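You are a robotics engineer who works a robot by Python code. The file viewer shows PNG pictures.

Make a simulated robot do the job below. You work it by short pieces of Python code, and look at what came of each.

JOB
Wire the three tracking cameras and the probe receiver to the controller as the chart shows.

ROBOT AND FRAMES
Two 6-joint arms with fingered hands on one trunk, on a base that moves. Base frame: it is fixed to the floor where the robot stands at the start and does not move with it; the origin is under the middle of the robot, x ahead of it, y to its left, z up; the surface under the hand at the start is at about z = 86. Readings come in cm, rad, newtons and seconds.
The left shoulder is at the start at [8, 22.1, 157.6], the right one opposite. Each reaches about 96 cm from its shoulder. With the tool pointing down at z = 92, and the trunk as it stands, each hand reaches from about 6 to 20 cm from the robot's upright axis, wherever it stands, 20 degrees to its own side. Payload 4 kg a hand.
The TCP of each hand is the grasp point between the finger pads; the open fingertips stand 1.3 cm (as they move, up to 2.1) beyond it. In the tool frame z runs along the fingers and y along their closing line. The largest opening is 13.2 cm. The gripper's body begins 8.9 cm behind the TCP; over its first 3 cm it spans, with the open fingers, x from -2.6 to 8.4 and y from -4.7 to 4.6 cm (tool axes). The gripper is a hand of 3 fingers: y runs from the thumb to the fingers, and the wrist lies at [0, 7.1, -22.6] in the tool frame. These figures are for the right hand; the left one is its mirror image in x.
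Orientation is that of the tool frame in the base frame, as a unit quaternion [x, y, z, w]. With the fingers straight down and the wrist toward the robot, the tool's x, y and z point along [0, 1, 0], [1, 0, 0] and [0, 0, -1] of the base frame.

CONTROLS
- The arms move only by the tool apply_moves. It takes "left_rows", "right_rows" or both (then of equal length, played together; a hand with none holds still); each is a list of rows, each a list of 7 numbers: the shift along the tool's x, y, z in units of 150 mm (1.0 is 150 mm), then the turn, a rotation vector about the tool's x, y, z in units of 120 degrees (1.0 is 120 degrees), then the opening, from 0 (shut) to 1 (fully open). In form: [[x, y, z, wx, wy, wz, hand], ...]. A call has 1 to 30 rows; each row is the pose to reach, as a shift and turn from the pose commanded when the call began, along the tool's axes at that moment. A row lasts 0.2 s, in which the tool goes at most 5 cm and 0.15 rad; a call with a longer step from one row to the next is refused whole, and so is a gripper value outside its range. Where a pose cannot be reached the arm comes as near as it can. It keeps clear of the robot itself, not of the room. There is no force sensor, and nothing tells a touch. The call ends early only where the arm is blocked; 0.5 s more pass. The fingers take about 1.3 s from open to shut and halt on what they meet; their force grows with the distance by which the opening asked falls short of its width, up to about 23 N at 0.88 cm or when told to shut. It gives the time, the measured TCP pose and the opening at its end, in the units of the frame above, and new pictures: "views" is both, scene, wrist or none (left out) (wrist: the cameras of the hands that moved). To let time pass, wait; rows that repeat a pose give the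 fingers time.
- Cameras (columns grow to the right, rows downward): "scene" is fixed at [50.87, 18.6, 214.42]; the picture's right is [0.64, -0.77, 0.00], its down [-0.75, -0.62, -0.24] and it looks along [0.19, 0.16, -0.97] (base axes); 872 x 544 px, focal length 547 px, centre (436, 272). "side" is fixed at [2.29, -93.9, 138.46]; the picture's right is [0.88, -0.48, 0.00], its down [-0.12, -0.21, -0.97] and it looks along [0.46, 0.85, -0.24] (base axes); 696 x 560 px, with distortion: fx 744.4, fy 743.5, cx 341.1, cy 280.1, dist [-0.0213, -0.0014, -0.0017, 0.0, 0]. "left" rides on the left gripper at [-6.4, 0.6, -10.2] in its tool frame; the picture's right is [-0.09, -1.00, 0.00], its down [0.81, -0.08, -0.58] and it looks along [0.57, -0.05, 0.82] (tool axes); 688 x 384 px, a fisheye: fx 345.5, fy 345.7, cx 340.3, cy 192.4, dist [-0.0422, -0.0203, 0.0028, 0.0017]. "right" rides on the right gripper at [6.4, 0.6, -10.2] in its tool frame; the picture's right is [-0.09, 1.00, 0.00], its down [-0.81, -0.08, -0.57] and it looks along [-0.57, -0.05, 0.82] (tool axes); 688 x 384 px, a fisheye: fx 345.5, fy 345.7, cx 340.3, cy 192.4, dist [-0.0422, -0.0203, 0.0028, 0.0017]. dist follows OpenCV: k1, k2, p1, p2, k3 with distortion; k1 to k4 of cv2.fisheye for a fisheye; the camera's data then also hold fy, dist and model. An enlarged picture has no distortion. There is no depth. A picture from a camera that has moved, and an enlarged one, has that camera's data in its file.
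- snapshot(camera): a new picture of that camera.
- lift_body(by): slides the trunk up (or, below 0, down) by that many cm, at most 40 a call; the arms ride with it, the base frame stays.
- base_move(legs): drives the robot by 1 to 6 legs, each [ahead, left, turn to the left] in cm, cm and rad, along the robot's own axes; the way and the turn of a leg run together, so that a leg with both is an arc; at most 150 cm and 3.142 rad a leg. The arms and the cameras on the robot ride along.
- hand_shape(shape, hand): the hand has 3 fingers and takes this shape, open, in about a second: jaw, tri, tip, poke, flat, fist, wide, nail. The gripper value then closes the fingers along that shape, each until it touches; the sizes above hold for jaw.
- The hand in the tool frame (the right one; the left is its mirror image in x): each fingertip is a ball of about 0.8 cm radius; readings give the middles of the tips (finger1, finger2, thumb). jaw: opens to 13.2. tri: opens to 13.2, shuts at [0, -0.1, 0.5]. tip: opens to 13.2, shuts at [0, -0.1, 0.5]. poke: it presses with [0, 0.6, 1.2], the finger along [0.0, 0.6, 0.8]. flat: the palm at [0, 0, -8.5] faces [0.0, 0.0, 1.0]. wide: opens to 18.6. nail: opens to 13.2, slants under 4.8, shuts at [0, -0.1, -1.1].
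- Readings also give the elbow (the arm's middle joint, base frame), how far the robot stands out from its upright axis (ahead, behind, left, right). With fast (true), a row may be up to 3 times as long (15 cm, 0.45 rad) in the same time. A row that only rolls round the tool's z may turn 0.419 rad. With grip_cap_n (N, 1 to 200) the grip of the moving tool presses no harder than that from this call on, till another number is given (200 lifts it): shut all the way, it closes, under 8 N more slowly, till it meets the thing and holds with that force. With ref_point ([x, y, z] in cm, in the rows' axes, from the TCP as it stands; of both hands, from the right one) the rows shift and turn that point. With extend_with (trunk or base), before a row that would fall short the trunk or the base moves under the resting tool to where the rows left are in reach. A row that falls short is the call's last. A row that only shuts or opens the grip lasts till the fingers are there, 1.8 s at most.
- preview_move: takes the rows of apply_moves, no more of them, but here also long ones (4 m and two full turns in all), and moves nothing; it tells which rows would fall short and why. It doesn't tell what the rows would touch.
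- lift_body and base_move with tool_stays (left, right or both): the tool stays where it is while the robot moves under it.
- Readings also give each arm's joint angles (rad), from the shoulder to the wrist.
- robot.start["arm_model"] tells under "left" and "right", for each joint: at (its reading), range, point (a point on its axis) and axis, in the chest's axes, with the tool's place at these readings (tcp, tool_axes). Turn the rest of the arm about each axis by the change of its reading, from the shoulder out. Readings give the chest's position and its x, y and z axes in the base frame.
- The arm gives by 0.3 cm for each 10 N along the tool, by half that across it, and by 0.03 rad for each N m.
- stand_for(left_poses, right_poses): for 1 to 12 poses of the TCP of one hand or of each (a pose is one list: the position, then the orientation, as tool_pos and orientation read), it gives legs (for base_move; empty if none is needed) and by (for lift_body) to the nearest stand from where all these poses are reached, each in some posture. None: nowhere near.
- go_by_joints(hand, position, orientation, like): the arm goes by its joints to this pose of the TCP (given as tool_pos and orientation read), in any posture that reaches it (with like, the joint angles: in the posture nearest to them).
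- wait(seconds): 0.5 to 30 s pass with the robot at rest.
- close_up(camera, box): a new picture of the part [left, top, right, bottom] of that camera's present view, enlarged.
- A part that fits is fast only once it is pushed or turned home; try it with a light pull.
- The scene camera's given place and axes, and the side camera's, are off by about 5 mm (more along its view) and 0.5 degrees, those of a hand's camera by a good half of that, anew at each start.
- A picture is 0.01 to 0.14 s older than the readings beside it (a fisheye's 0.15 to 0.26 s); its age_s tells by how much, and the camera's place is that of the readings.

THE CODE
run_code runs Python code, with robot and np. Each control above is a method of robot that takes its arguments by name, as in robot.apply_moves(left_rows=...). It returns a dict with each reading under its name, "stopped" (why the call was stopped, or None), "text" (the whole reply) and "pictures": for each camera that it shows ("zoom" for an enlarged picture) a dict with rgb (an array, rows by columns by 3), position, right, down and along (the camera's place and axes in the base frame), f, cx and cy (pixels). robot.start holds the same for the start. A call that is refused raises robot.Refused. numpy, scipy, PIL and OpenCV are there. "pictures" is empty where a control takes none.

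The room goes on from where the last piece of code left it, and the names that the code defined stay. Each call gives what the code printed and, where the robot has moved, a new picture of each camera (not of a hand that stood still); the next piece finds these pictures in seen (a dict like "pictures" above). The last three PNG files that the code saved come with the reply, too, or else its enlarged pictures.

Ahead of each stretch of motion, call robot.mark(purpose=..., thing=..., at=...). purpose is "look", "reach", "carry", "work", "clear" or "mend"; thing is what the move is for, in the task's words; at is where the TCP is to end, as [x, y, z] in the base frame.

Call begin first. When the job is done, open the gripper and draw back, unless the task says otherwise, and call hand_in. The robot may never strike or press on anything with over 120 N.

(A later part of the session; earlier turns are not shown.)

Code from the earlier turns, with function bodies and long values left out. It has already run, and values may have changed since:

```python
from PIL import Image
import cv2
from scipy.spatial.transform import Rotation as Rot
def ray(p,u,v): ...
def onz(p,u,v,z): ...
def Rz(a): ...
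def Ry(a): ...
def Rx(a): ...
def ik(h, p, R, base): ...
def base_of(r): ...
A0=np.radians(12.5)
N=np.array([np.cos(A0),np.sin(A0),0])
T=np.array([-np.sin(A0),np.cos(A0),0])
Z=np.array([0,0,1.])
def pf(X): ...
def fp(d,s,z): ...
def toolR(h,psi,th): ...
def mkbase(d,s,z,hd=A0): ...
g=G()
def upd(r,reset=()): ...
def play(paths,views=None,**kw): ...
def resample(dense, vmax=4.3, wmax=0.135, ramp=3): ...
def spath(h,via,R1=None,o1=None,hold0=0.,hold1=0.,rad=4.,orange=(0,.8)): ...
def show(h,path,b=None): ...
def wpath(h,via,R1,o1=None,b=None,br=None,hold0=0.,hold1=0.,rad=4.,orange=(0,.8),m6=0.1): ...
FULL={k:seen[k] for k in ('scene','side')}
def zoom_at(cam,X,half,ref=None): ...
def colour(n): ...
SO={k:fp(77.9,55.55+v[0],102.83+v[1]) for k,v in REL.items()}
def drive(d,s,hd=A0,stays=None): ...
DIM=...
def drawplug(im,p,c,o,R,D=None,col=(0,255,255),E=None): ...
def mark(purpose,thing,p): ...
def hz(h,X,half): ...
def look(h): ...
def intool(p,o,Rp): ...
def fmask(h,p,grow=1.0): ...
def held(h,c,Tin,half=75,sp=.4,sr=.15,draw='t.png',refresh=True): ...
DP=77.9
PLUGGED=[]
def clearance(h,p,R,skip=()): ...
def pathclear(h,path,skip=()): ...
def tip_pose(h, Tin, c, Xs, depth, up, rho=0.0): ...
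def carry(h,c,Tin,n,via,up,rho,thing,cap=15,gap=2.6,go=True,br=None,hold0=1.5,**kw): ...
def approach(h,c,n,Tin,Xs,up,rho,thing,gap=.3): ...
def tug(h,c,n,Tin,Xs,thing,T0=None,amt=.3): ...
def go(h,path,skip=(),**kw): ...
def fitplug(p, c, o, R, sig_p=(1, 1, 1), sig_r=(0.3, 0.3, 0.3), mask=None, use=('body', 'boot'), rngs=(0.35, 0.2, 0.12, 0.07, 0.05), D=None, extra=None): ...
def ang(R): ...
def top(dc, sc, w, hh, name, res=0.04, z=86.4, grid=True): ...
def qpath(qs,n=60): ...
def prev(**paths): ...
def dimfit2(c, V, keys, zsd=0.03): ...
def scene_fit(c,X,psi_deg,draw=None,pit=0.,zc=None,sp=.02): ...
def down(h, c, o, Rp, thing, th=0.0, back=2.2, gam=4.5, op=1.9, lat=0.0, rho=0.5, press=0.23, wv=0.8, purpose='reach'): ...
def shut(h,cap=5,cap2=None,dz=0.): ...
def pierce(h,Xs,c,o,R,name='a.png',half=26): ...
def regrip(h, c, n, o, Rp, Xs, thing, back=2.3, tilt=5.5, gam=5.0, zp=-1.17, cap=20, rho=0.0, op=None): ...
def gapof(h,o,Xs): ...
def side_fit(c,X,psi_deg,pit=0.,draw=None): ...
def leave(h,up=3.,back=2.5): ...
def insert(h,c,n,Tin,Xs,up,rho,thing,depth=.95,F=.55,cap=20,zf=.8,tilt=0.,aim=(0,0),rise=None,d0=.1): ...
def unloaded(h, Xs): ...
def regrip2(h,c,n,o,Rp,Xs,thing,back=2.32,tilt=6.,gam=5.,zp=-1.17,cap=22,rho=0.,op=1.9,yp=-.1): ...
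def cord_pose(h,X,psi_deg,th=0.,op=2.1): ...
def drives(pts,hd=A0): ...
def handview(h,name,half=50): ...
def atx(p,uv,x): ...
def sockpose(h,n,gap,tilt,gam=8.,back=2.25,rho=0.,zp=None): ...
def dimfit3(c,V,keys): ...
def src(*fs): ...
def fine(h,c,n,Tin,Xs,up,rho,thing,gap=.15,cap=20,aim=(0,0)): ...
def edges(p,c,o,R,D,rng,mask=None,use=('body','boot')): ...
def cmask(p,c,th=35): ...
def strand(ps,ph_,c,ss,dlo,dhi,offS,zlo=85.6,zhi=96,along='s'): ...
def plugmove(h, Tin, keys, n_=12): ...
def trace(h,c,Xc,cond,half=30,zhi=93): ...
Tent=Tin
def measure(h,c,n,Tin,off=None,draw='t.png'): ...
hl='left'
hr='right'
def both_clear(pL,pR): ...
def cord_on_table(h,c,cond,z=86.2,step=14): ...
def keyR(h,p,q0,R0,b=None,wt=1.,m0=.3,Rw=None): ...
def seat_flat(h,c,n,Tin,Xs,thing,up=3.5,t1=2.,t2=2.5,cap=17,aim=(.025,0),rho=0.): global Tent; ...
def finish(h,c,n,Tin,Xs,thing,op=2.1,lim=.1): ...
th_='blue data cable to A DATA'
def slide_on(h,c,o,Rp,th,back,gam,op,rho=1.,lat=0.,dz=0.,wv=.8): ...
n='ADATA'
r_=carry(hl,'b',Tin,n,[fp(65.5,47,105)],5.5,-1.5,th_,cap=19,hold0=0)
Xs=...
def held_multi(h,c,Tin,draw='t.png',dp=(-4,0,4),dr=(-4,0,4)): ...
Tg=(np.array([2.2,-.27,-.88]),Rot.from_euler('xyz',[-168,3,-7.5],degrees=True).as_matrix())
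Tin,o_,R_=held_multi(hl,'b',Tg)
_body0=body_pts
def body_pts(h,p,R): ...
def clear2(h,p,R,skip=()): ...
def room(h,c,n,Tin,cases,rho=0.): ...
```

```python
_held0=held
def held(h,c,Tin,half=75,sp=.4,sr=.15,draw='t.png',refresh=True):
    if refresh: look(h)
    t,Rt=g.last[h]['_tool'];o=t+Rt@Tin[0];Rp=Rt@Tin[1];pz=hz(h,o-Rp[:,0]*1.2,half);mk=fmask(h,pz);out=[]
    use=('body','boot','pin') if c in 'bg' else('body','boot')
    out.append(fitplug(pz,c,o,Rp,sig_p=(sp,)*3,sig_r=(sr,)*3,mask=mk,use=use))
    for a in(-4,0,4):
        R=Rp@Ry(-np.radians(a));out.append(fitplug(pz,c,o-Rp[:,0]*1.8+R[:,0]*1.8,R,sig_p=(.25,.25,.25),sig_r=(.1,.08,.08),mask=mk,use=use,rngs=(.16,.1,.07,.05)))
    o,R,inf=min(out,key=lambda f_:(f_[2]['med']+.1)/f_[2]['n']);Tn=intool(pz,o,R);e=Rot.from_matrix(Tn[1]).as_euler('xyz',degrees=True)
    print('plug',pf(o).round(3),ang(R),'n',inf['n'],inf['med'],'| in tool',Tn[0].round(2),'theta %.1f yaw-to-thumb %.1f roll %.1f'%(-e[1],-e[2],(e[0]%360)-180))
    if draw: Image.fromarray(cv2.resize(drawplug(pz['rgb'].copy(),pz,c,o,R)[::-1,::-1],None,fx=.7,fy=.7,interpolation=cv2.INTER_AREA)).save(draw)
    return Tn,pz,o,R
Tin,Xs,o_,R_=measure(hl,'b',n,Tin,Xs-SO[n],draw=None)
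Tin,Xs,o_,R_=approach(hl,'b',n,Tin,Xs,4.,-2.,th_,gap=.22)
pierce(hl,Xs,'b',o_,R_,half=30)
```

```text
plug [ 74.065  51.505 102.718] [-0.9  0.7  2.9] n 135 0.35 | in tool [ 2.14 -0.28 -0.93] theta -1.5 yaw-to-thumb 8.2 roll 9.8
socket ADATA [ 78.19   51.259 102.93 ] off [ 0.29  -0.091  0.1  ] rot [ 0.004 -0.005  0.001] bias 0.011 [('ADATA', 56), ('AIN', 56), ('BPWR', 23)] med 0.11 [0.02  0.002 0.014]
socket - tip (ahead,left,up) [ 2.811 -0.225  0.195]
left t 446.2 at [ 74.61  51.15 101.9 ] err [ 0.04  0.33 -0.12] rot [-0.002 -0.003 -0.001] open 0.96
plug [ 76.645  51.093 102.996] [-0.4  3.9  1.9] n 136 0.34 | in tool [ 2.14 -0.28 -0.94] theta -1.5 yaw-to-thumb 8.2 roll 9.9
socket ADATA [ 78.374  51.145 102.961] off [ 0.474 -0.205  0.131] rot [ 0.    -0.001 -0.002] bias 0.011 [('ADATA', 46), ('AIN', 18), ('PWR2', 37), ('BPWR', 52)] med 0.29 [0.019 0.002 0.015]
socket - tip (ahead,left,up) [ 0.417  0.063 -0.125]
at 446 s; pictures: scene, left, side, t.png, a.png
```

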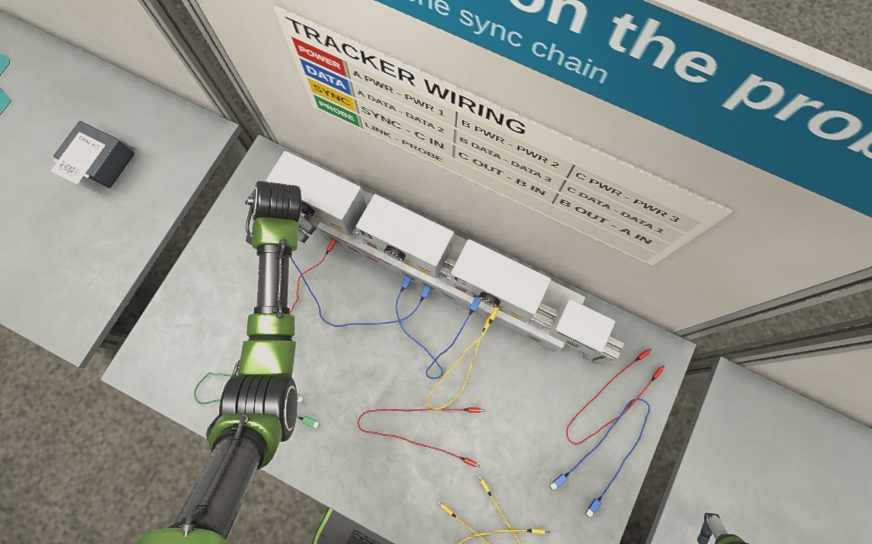

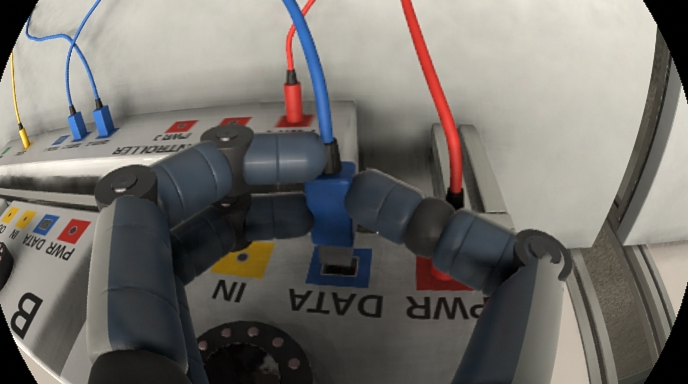

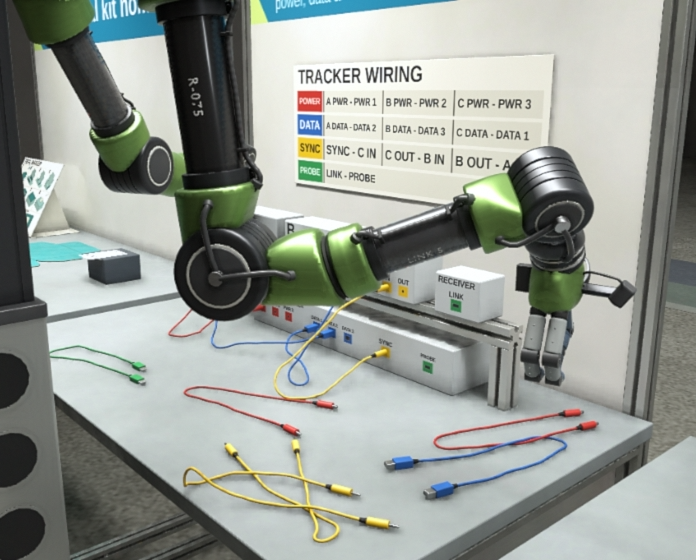

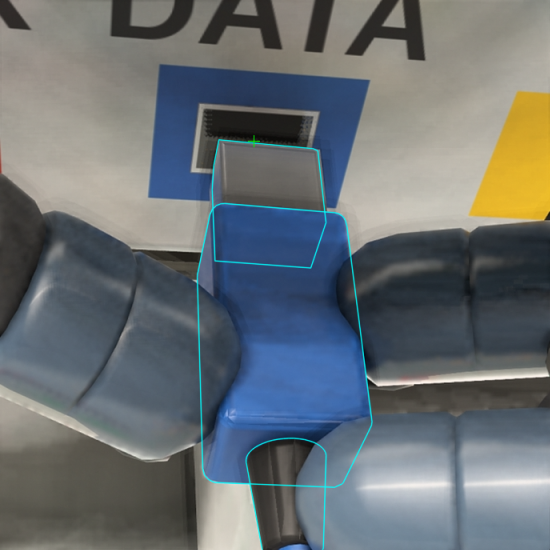

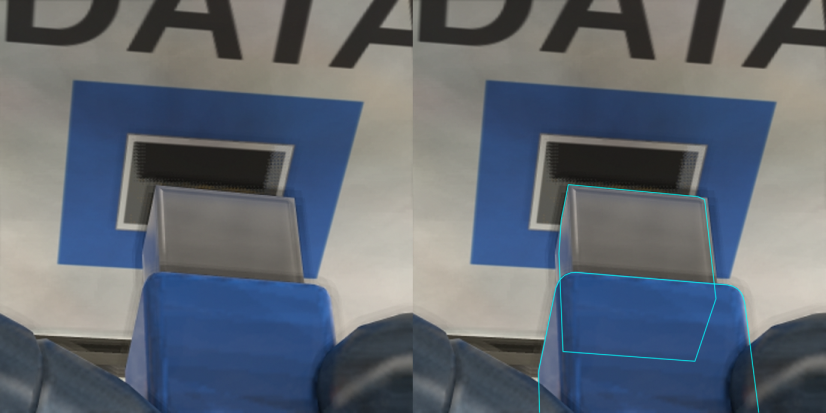

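```python
Tin,Xs,o_,R_=seat_flat(hl,'b',n,Tin,Xs,th_,up=4.,t1=2.5,t2=3.,cap=19,rho=-2.,aim=(.02,0))
```

```text
left t 447.9 at [ 75.69  51.16 102.11] err [-0.65  0.28 -0.1 ] rot [-0.001  0.002  0.002] open 0.95
[[-1.2, 1.15, -1.14], [1.2, 1.19, -1.12], [-0.04, -1.27, -1.45]]
socket ADATA [ 78.297  51.21  103.004] off [ 0.397 -0.14   0.174] rot [-0.002 -0.01  -0.002] bias 0.019 [('ADATA', 26), ('PWR2', 56), ('BPWR', 56)] med 0.20 [0.026 0.002 0.023]
plug [ 77.716  51.214 103.012] [0.5 3.6 1.1] 85 0.39 in tool [ 2.12 -0.31 -0.74] socket-face [ 0.58  -0.004 -0.008]
gap on the axis 0.572
left t 449.3 at [ 76.12  51.08 101.99] err [-1.15  0.21 -0.43] rot [-0.002  0.006  0.003] open 0.97
[[-1.2, 1.15, -1.14], [1.2, 1.19, -1.12], [-0.04, -1.27, -1.45]]
socket ADATA [ 78.156  51.105 103.001] off [ 0.256 -0.245  0.171] rot [-0.001 -0.01   0.002] bias 0.019 [('ADATA', 15), ('PWR2', 56), ('BPWR', 56)] med 0.22 [0.028 0.005 0.023]
plug [ 78.075  51.105 103.033] [1.1 2.7 1.6] 94 0.37 in tool [ 2.06 -0.33 -0.64] socket-face [ 0.08   0.    -0.032]
gap on the axis 0.043
{'dev': 0.4, 'lens': -0.01, 'plugs': -0.13, 'table': 16.0}
at 449 s; pictures: scene, left, side, t.png
```

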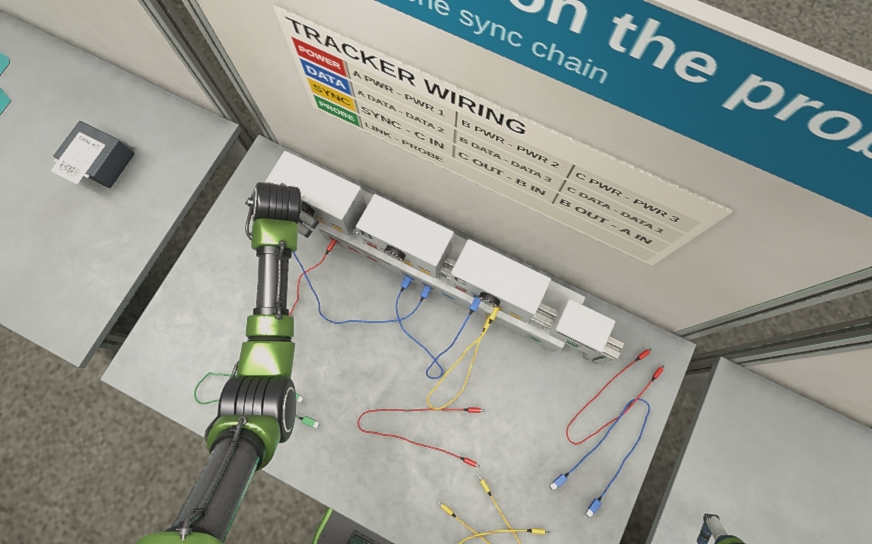

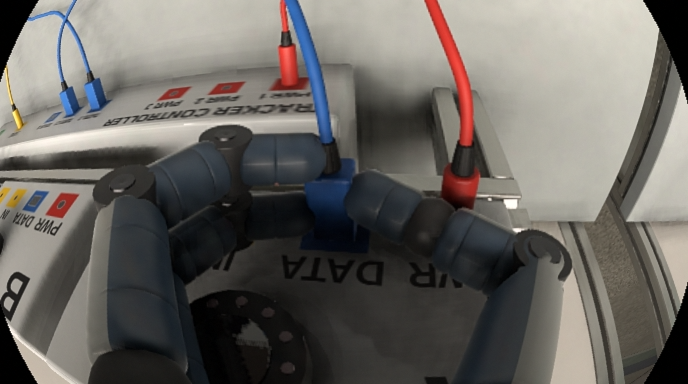

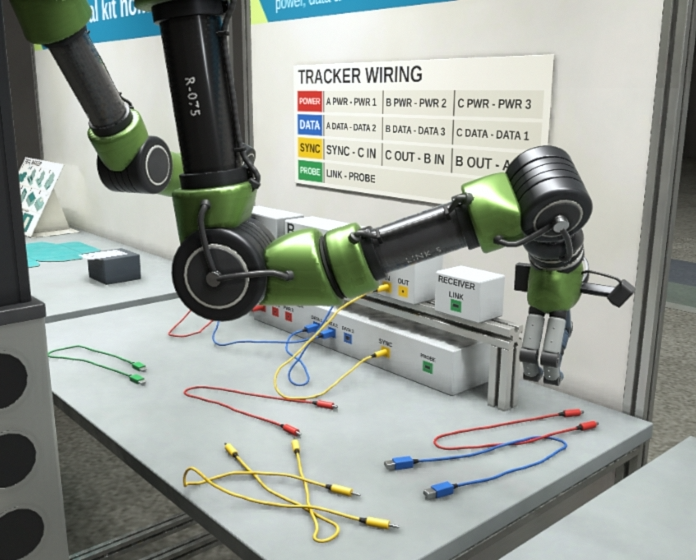

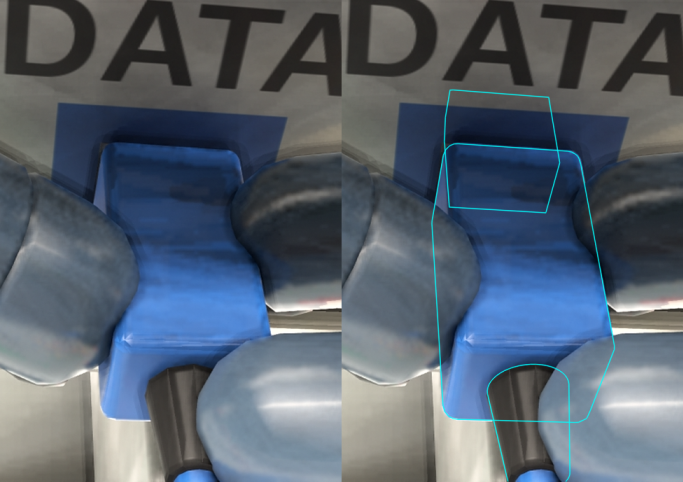

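```python
def finish(h,c,n,Tin,Xs,thing,op=2.1,lim=.11,left=0.,amt=.45,up=0.):
    Tin,Xs,o,R=tug(h,c,n,Tin,Xs,thing,T0=Tent,amt=amt);gp=gapof(h,o,Xs)
    if gp>lim: print('CAME LOOSE?');return Tin,Xs,o,R
    g.neutral=g.neutral+T*left+Z*up-N*.2;p0,R0=g.cmd[h];mark('clear',thing,g.neutral)
    play({h:[(g.neutral,R0,op/13.2)]})
    if n not in PLUGGED: PLUGGED.append(n)
    look(h);t,Rt=g.last[h]['_tool'];out=measure(h,c,n,intool(g.last[h],o,R),Xs-SO[n]);gapof(h,out[2],out[1]);g.nopin=False;print(PLUGGED);return out
Tin,Xs,o_,R_=finish(hl,'b',n,Tin,Xs,th_,op=1.95,left=-.15,up=.1,lim=.13)
```

```text
left t 450.2 at [ 76.1   51.11 101.92] err [0.12 0.22 0.17] rot [ 0.002 -0.007  0.002] open 0.98
socket ADATA [ 78.224  51.127 102.948] off [ 0.324 -0.223  0.118] rot [-0.001 -0.003 -0.003] bias 0.017 [('ADATA', 16), ('PWR2', 56), ('BPWR', 56)] med 0.24 [0.028 0.004 0.023]
plug [ 78.147  51.126 102.966] [0.6 3.8 1.2] 94 0.28 in tool [ 2.09 -0.32 -0.71] socket-face [ 0.078  0.001 -0.018]
gap on the axis 0.056
left t 451.2 at [ 75.86  50.77 101.92] err [-0.17  0.04 -0.1 ] rot [ 0.002 -0.006  0.002] open 2.01
socket ADATA [ 78.037  51.115 103.088] off [ 0.137 -0.235  0.258] rot [ 0.    -0.    -0.003] bias 0.017 [('ADATA', 34), ('AIN', 6), ('PWR2', 56), ('BPWR', 50)] med 0.30 [0.027 0.003 0.022]
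plug [ 77.941  51.097 103.105] [0.8 3.5 0.7] 171 0.33 in tool [ 2.24 -0.57 -0.73] socket-face [ 0.096  0.017 -0.017]
gap on the axis 0.075
['PWR1', 'APWR', 'SYNC', 'CIN', 'DATA1', 'CDATA', 'DATA2', 'ADATA']
at 451 s; pictures: scene, left, side, t.png
```

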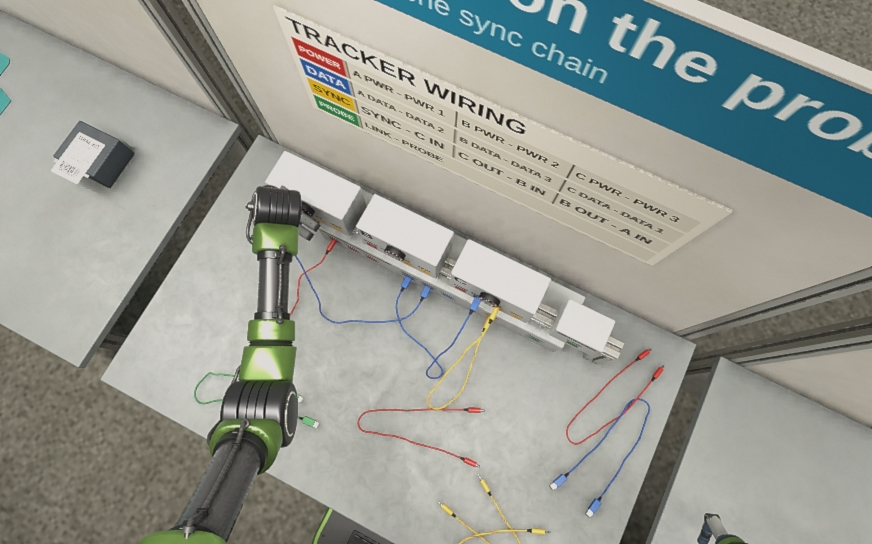

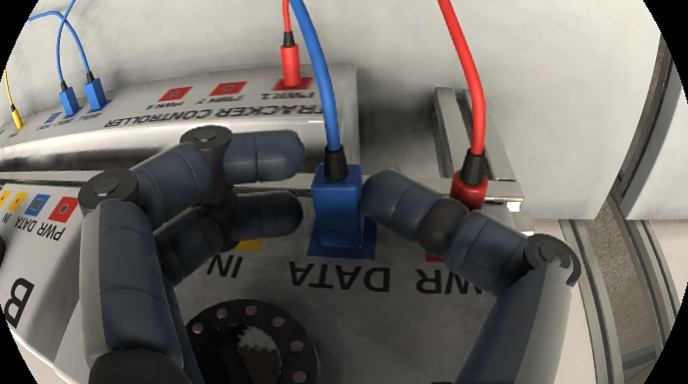

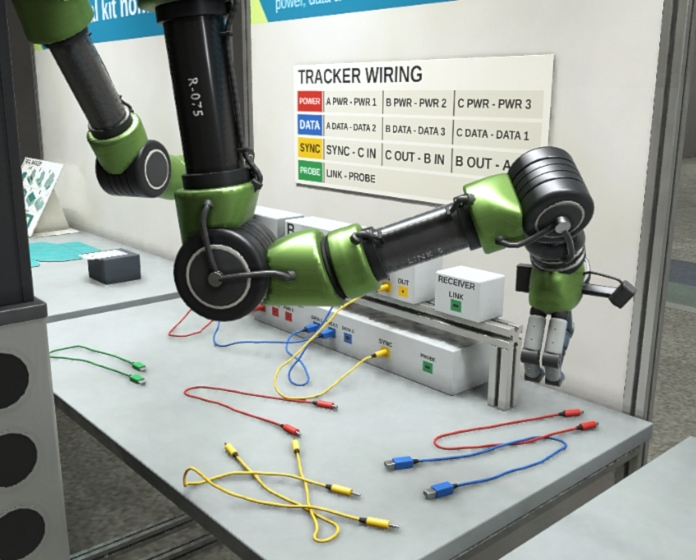

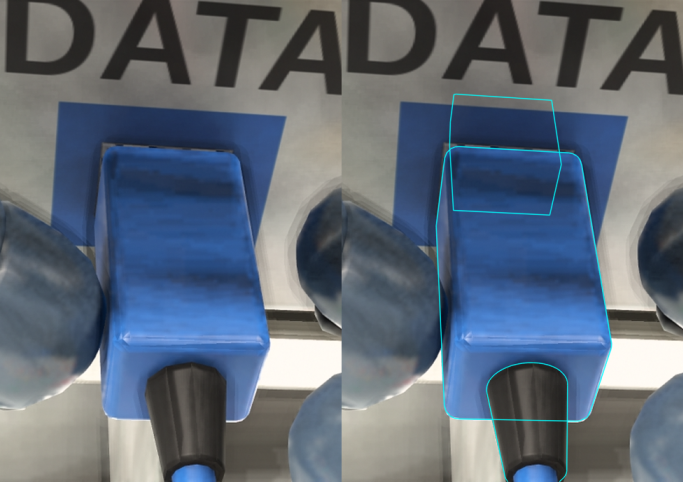

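```python
for uv in[(47,330),(50,500)]:
    o0,dv=ray(FULL['side'],*uv);print([pf(o0+dv*((s_-o0@T)/(dv@T))).round(1) for s_ in(-5,-8,-11)])
print(pf(onz(FULL['side'],185,480,86)).round(1))
b3=mkbase(15,-6,153.6)
for nm,X_,hd in[('RR U',(61.5,-23.5),-95),('RR end',(50,8),-75),('B2a',(54,-24.5),147),('B2b',(53,-33),160),('RRplug',(58,-17),-75)]:
    pc,Rc=cord_pose(hl,fp(*X_,86.3),hd,0,1.3);print(nm,[(np.round(x[0],2),round(float(x[1]),2)) for x in ik(hl,pc,Rc,b3)][:1])
for hd in(90,110,135):
    pc,Rc=cord_pose(hr,fp(73.5,-36.4,86.3),hd,0,.3);print('pin',hd,[(np.round(x[0],2),round(float(x[1]),2)) for x in ik(hr,pc,Rc,b3)][:1])
top(67,-27,28,44,'top.png',.045)
```

```text
[array([ 11. ,  -5. , 110.9]), array([ 10. ,  -8. , 111.9]), array([  9. , -11. , 112.8])]
[array([ 9.2, -5. , 88.8]), array([ 8.2, -8. , 90.5]), array([  7.3, -11. ,  92.2])]
[27.  -7.1 86. ]
RR U [(array([-0.89,  0.37,  0.  ,  0.95, -0.63, -0.9 , -2.05]), 0.59)]
RR end [(array([-0.45, -0.4 ,  0.  ,  1.81, -0.56, -0.92, -2.2 ]), 0.75)]
B2a [(array([-0.78,  0.34,  0.  ,  1.  ,  0.72, -1.27,  1.58]), 0.64)]
B2b [(array([-0.92,  0.51,  0.  ,  0.73,  0.73, -0.96,  1.79]), 0.37)]
RRplug [(array([-0.89,  0.2 ,  0.  ,  1.2 , -0.69, -1.18, -1.79]), 0.83)]
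pin 90 [(array([ 0.18,  0.18,  0.  ,  1.23,  0.18, -0.73,  2.87]), 0.13)]
pin 110 [(array([ 0.23,  0.21,  0.  ,  1.19,  0.49, -0.85,  2.34]), 0.67)]
pin 135 [(array([ 0.28,  0.28,  0.  ,  1.09,  0.69, -1.1 ,  1.84]), 0.73)]
at 451 s; pictures: top.png
```

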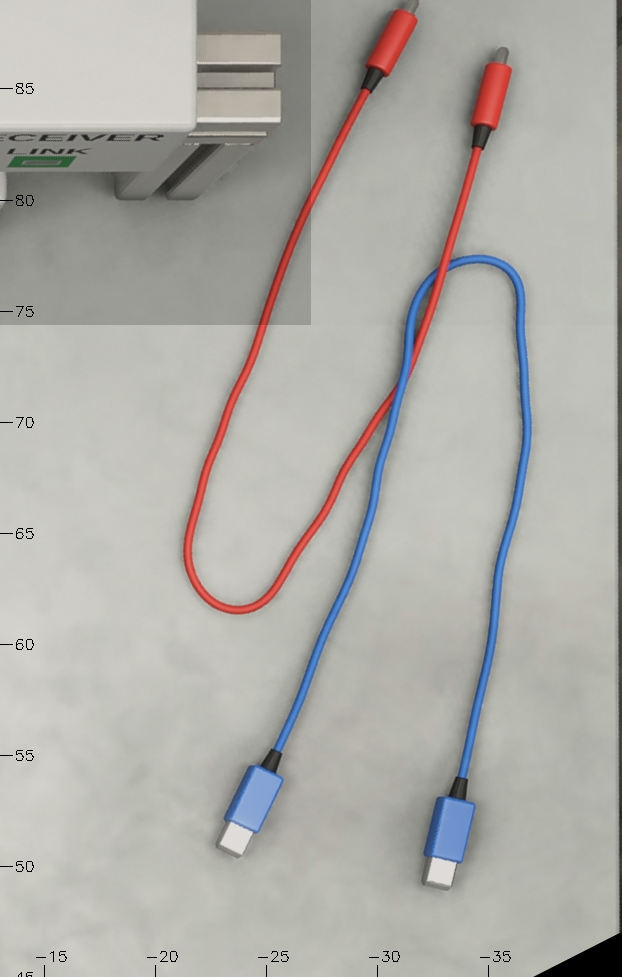

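```python
thr='red power cable hooked in the last blue one'
p0,R0=g.cmd[hl];Rm=toolR(hl,A0+np.radians(-70),0)
path=resample(wpath(hl,[p0+Z*1.8-N*.4+T*.15,p0+Z*3.5-N*3.5,fp(61,35,108),fp(58,-5,105)],Rm,1.3/13.2,hold0=5,rad=6,orange=(.2,.8)))
mark('reach',thr,fp(61.5,-23.5,85.8));go(hl,path,skip=('ADATA',))
drive(15,-6.)
r=robot.lift_body(by=-4.);upd(r,['left','right']);print(base_of(r),pf(r['left_tool_pos']),pf(r['right_tool_pos']))
```

```text
left 17 rows; min margin 0.44 jump 0.18 q end [-0.8   0.08  0.    1.8  -0.63 -1.56 -2.09] tilt max 11 zmin 103.4
{'dev': 0.73, 'lens': 0.16, 'plugs': 1.49, 'table': 17.54}
left t 455.7 at [ 57.84  -4.83 105.12] err [-0.16  0.17  0.12] rot [-0.  0.  0.] open 1.23
base [ 15.29  -6.15 157.61] 12.72 None t 457.7 L [ 57.84 -10.66 105.04] R [ 54.18 -52.61 105.91]
(16.26, -2.69, 0.222, 153.68) [ 57.86 -10.82 101.02] [ 54.212 -52.918 101.97 ]
at 459 s; pictures: scene, right, left, side
```

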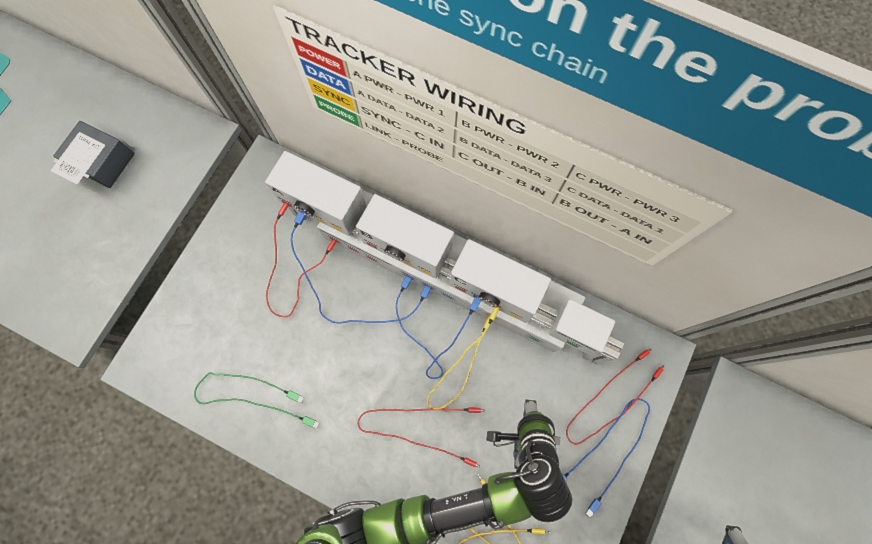

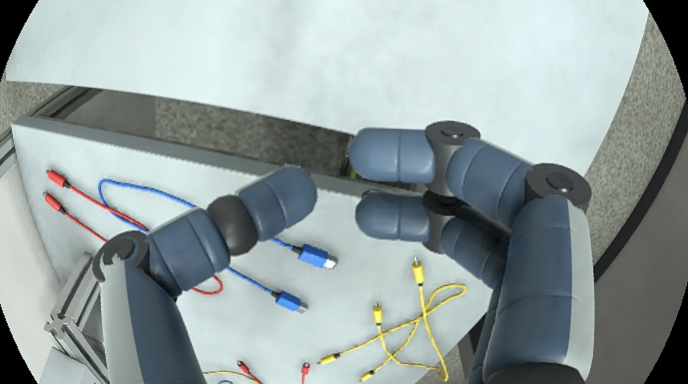

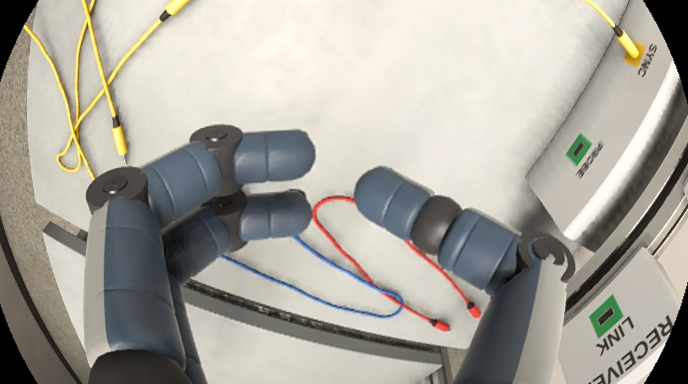

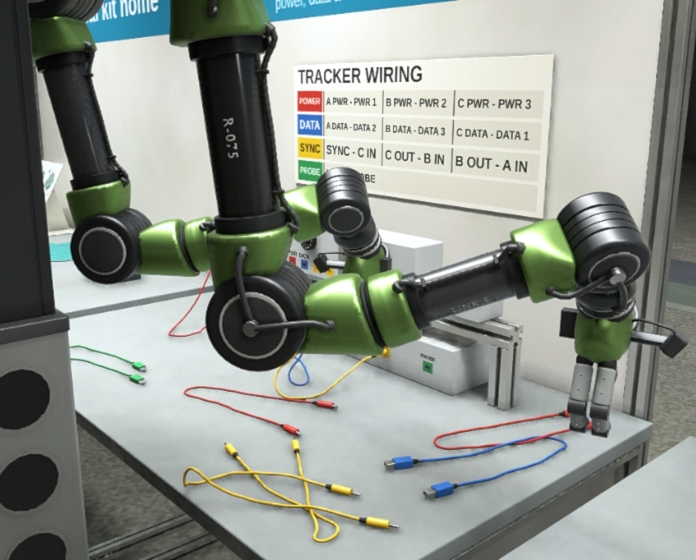

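```python
pU,RU=cord_pose(hl,fp(61.55,-23.6,86.2),-93,0,1.3)
pathL=resample(spath(hl,[pU+Z*6,pU+Z*2.0],RU,1.3/13.2,hold1=2,rad=4))
Rpin=toolR(hr,A0+np.radians(108),0);Xpin=fp(73.3,-36.4,86.2);ppin=Xpin-Rpin@np.array([0,-1.1,-1.1]);ppin[2]=85.8+.42
pathR=resample(spath(hr,[ppin+Z*9-T*4,ppin+Z*2.0],Rpin,.4/13.2,hold1=2,rad=5))
nn=max(len(pathL),len(pathR));pL=pathL+[pathL[-1]]*(nn-len(pathL));pR=pathR+[pathR[-1]]*(nn-len(pathR));show(hl,pL);show(hr,pR);bc=both_clear(pL,pR);print(nn,bc,pathclear(hr,pR))
if bc>3:
    mark('reach',thr,pU);play({hl:pL,hr:pR});look(hl);look(hr)
    cord_on_table(hl,'r',lambda x,y:290<x<400 and 90<y<220);cord_on_table(hr,'b',lambda x,y:150<x<520 and 60<y<260,step=25)
```

```text
left 9 rows; min margin 0.48 jump 0.18 q end [-0.9   0.35  0.    1.04 -0.62 -0.98 -2.06] tilt max 0 zmin 87.8
right 9 rows; min margin 0.42 jump 0.12 q end [ 0.25  0.15  0.    1.34  0.44 -0.92  2.42] tilt max 0 zmin 88.2
9 3.3 {'dev': 13.51, 'lens': 39.37, 'plugs': 38.14, 'table': 2.5}
left t 461.3 at [ 61.54 -23.71  87.83] err [ 0.04 -0.11  0.03] rot [ 0.001 -0.002  0.006] open 1.22
right t 461.3 at [ 72.55 -36.58  88.32] err [0.3  0.16 0.1 ] rot [-0.     0.003  0.003] open 0.39
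(393, 96) [ 63.53 -21.4   86.2 ] [-2.42 -1.94  1.61]
(376, 101) [ 62.93 -21.64  86.2 ] [-2.15 -1.35  1.61]
(363, 108) [ 62.48 -21.94  86.2 ] [-1.82 -0.92  1.61]
(352, 117) [ 62.1  -22.32  86.2 ] [-1.43 -0.56  1.61]
(343, 130) [ 61.79 -22.86  86.2 ] [-0.87 -0.28  1.6 ]
(339, 144) [ 61.67 -23.46  86.2 ] [-0.27 -0.18  1.6 ]
(340, 158) [ 61.73 -24.07  86.2 ] [ 0.34 -0.28  1.6 ]
(346, 171) [ 62.   -24.66  86.2 ] [ 0.91 -0.57  1.6 ]
(238, 133) [ 76.4  -36.45  86.2 ] [ 0.93 -3.9   1.96]
(264, 136) [ 75.31 -36.53  86.2 ] [ 0.65 -2.85  1.96]
(289, 141) [ 74.28 -36.51  86.2 ] [ 0.31 -1.88  1.96]
(215, 143) [ 77.37 -35.81  86.2 ] [ 0.62 -5.03  1.96]
(314, 143) [ 73.28 -36.63  86.2 ] [ 0.12 -0.89  1.97]
(340, 147) [ 72.24 -36.68  86.2 ] [-0.17  0.12  1.97]
(364, 155) [ 71.21 -36.54  86.2 ] [-0.62  1.05  1.97]
(390, 155) [ 70.17 -36.79  86.2 ] [-0.71  2.11  1.97]
(514, 165) [ 64.36 -37.77  86.2 ] [-1.61  7.93  1.99]
(206, 167) [ 77.75 -34.54  86.2 ] [-0.46 -5.79  1.96]
(467, 172) [ 66.55 -36.83  86.2 ] [-1.81  5.56  1.98]
(213, 193) [ 77.4  -33.19  86.2 ] [-1.85 -5.88  1.96]
(299, 195) [ 73.46 -33.99  86.2 ] [-2.34 -1.89  1.96]
(494, 198) [ 64.52 -35.84  86.2 ] [-3.39  7.18  1.98]
(367, 218) [ 70.21 -33.4   86.2 ] [-3.92  1.01  1.97]
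(392, 220) [ 69.03 -33.53  86.2 ] [-4.16  2.17  1.97]
(275, 231) [ 74.27 -31.62  86.2 ] [-4.33 -3.41  1.96]
(441, 231) [ 66.39 -33.37  86.2 ] [-5.15  4.62  1.98]
(296, 246) [ 73.14 -30.88  86.2 ] [-5.39 -2.56  1.96]
(197, 248) [ 78.38 -29.28  86.2 ] [-5.26 -8.04  1.95]
(455, 252) [ 64.99 -32.14  86.2 ] [-6.76  5.57  1.98]
(320, 255) [ 71.86 -30.53  86.2 ] [-6.12 -1.46  1.97]
at 461 s; pictures: scene, right, left, side
```

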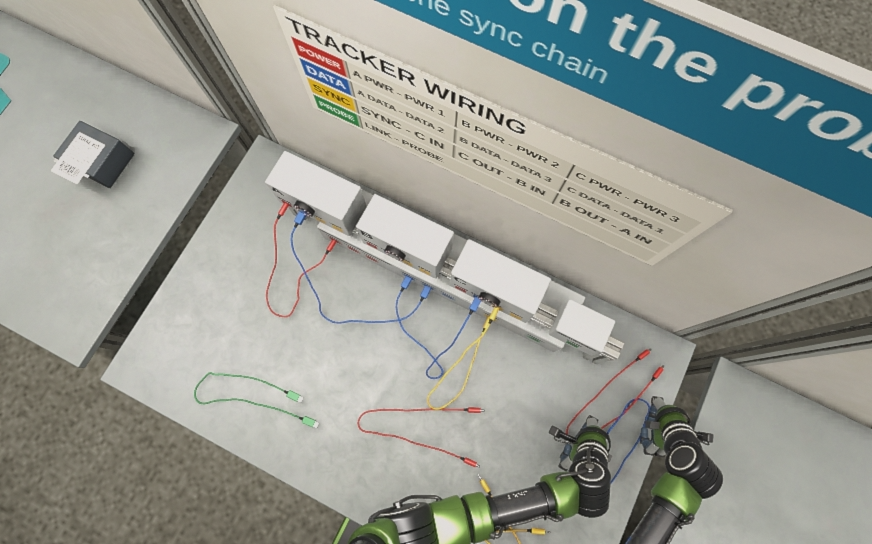

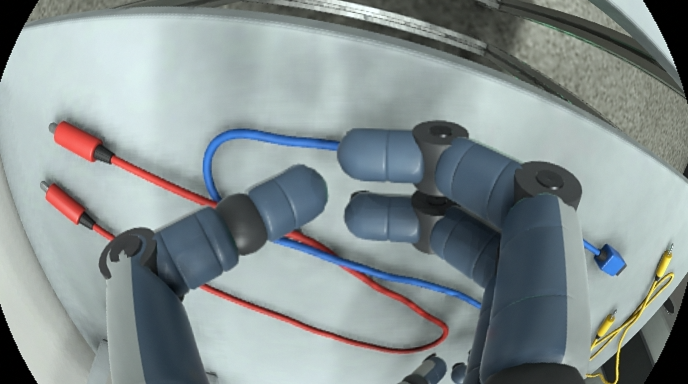

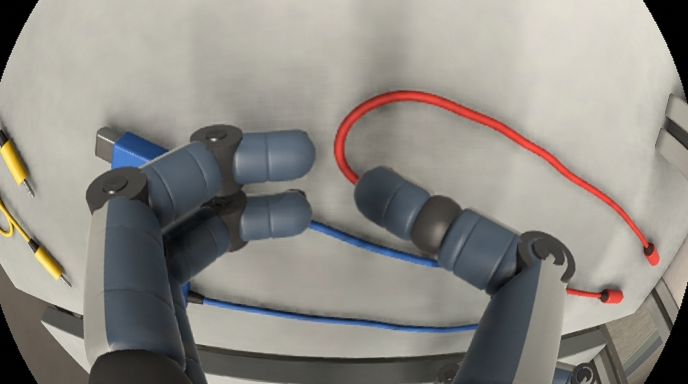

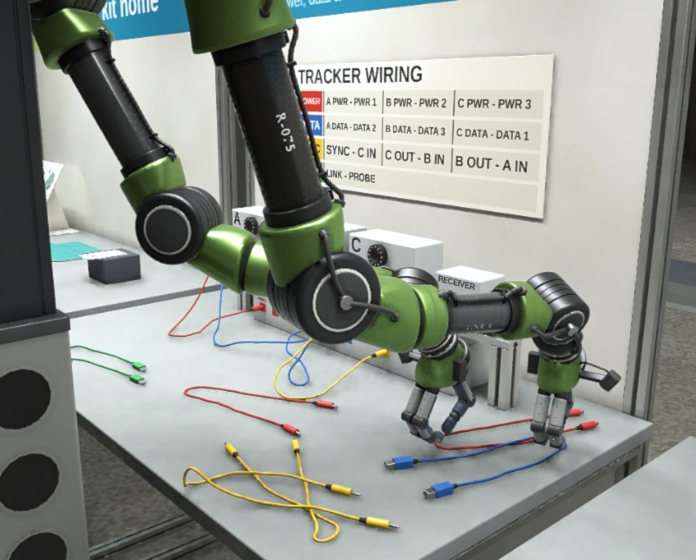

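```python
pl0,Rl0=g.cmd[hl];pr0,Rr0=g.cmd[hr]
pl1=pl0+Rl0@np.array([0,-.12,0])-Z*2.24;pr1=pr0+Rr0@np.array([.13,0,0])-Z*2.3
fl=np.array(g.r['left_fingertips']);fr=np.array(g.r['right_fingertips'])
rows=lambda p0,p1,R,o:[(p0+(p1-p0)*np.array([a,a,b_]),R,o) for a,b_ in((.5,.25),(1,.6),(1,.87),(1,1))]
mark('work',thr,pl1)
play({hl:rows(pl0,pl1,Rl0,g.op[hl]),hr:rows(pr0,pr1,Rr0,g.op[hr])})
print((fl-np.array(g.r['left_fingertips']))[:,2],(fr-np.array(g.r['right_fingertips']))[:,2])
shut(hl,9)
p0,R0=g.cmd[hl]
path=resample(spath(hl,[p0+fp(-.5,.2,1),p0+fp(-7,3.5,4)],Rz(np.radians(12))@R0,rad=1,hold0=1),vmax=1.5,ramp=2)
print(both_clear(path,[(*g.cmd[hr],0)]*len(path)))
mark('work',thr,path[-1][0]);play({hl:path});print(g.r['left_fingertips'])
top(70,-27,28,36,'top.png',.045)
```

```text
left t 462.6 at [ 61.68 -23.66  85.83] err [ 0.06 -0.06  0.27] rot [ 0.001 -0.002  0.003] open 1.25
right t 462.6 at [ 72.46 -36.77  86.01] err [0.16 0.09 0.09] rot [-0.001  0.001  0.003] open 0.39
[0.   0.   0.06] [0. 0. 0.]
left t 463.7 at [ 61.62 -23.64  85.67] err [ 0.   -0.03  0.11] rot [ 0.001 -0.002  0.003] open 0.0
[[-1.25, 0.49, -1.02], [1.26, 0.47, -1.15], [-0.03, -0.53, -1.3]]
3.2
left t 465.7 at [ 54.63 -20.17  89.55] err [ 0.01 -0.07 -0.01] rot [-0.004 -0.001 -0.001] open 0.0
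[[-1.25, 0.37, -1.12], [1.26, 0.47, -1.15], [-0.03, -0.53, -1.3]]
at 466 s; pictures: scene, right, left, side, top.png
```

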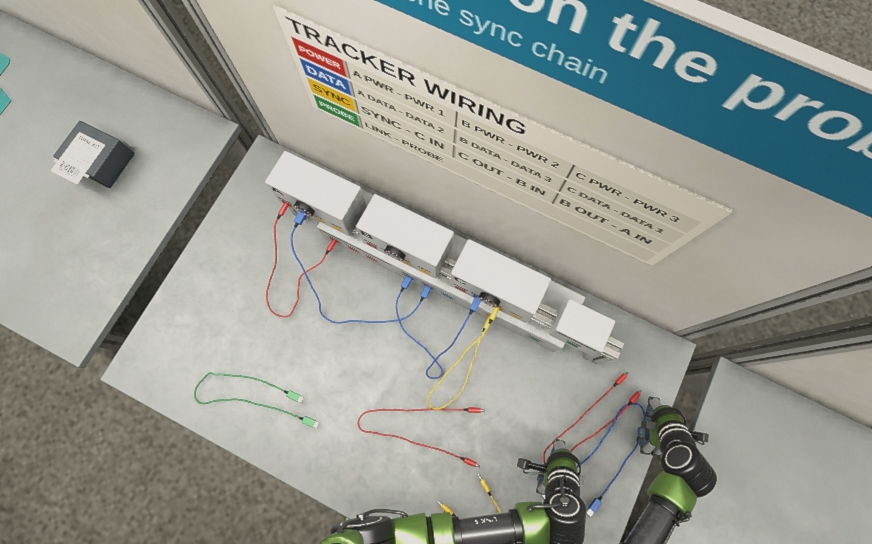

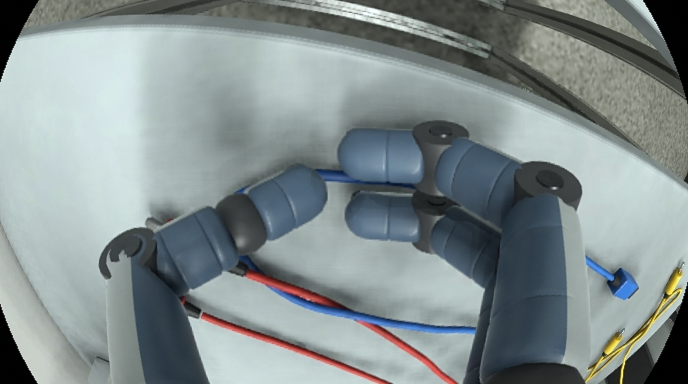

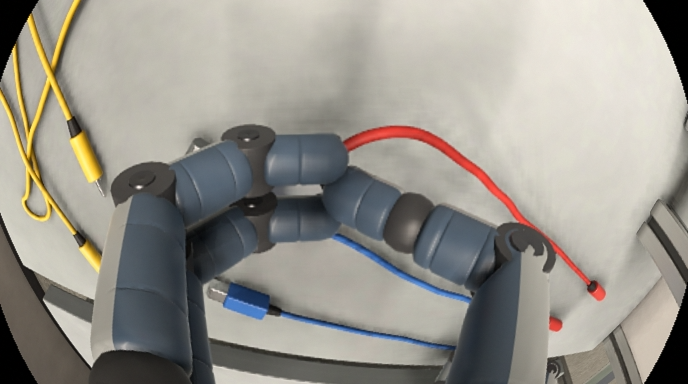

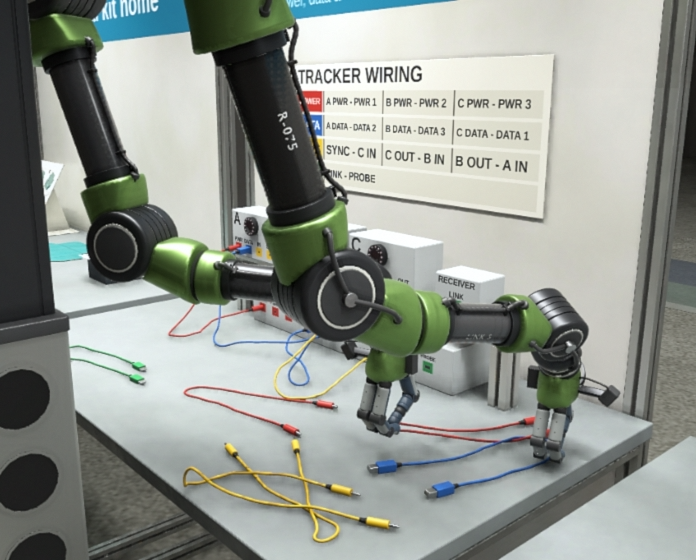

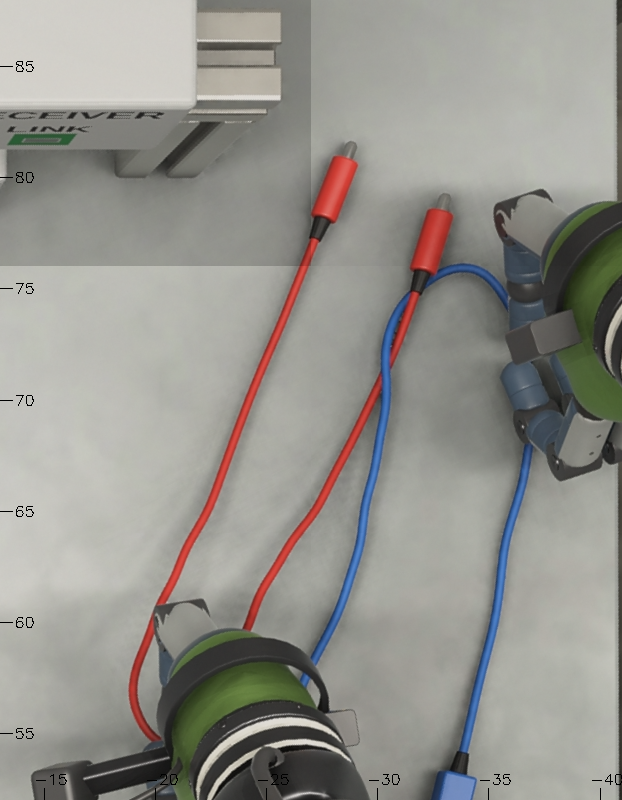

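```python
p0,R0=g.cmd[hl]
path=resample(spath(hl,[fp(48.5,-14,92)],Rz(np.radians(12))@R0),vmax=1.3,ramp=2)
pr0,Rr0=g.cmd[hr]
mark('work',thr,path[-1][0]);play({hl:path,hr:[(pr0-Z*.1,Rr0,g.op[hr])]});print(g.r['left_fingertips'])
top(66,-26,28,36,'top.png',.045)
Image.fromarray(zoom_at('side',fp(66,-28,87),70)['rgb']).save('a.png')
```

```text
left t 467.8 at [ 48.54 -14.18  92.1 ] err [ 0.04 -0.18  0.1 ] rot [-0.004 -0.002 -0.004] open 0.0
right t 467.8 at [ 72.48 -36.8   86.01] err [0.19 0.06 0.19] rot [ 0.001 -0.001  0.005] open 0.37
[[-1.25, 0.37, -1.12], [1.26, 0.47, -1.15], [-0.03, -0.53, -1.3]]
at 468 s; pictures: scene, left, side, top.png, a.png
```

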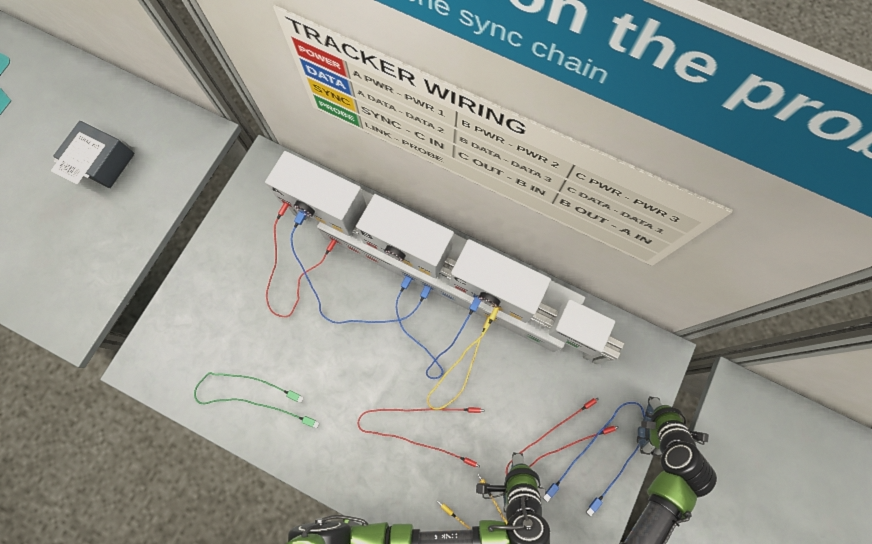

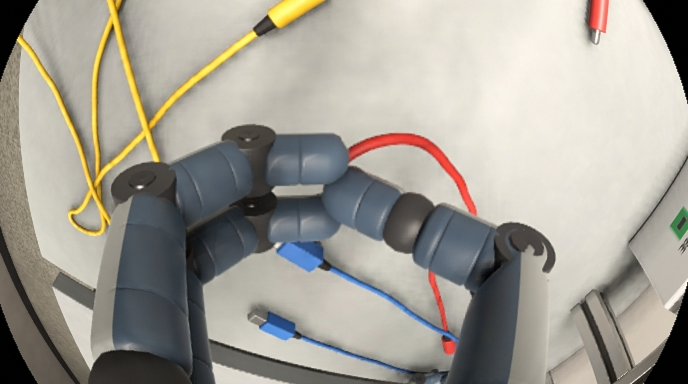

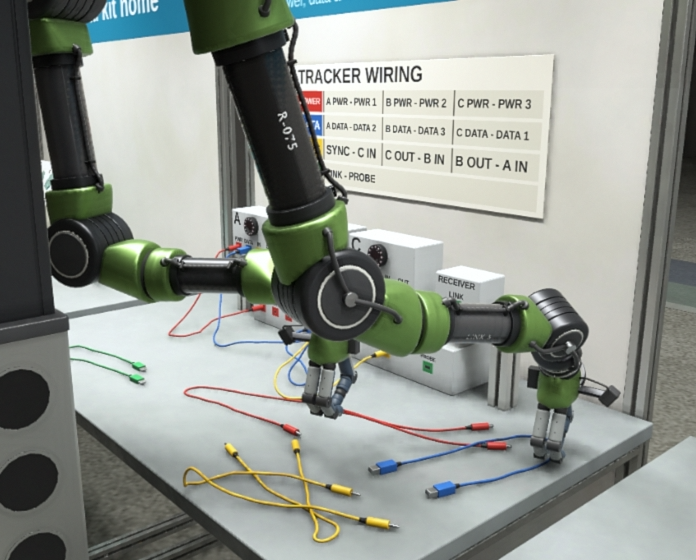

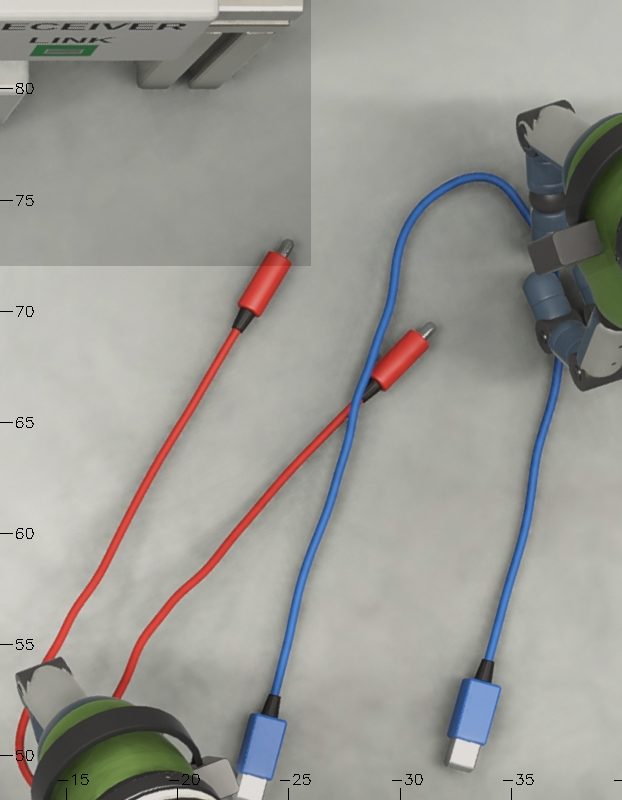

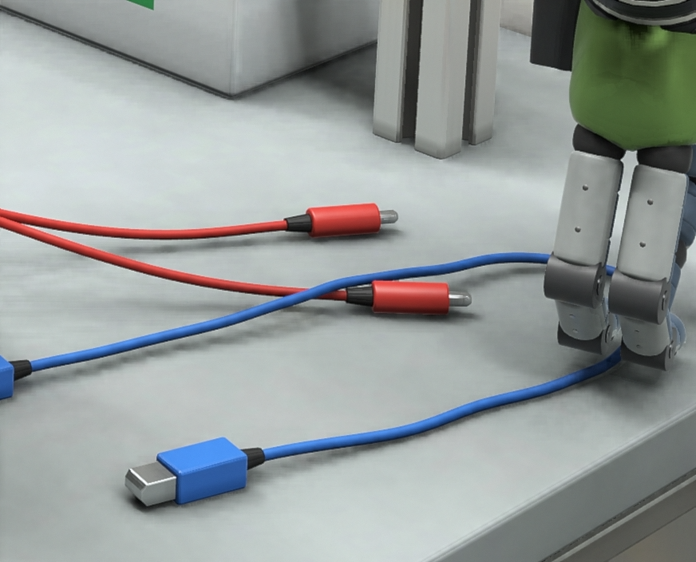

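```python
p0,R0=g.cmd[hl]
path=resample(spath(hl,[fp(50,-3,93)],Rz(np.radians(22))@R0),vmax=1.6,ramp=2)
mark('work',thr,path[-1][0]);go(hl,path);print(g.r['left_fingertips'])
top(61,-20,40,36,'top.png',.05)
```

```text
left 8 rows; min margin 0.36 jump 0.04 q end [-0.83 -0.17  0.    1.83 -0.7  -1.64 -1.62] tilt max 0 zmin 92.1
{'dev': 22.95, 'lens': 23.71, 'plugs': 20.7, 'table': 6.35}
left t 469.9 at [49.82 -3.02 92.97] err [-0.18 -0.02 -0.03] rot [-0.007  0.004  0.001] open 0.0
[[-1.25, 0.37, -1.12], [1.26, 0.47, -1.15], [0.0, -0.48, -1.37]]
at 470 s; pictures: scene, left, side, top.png
```

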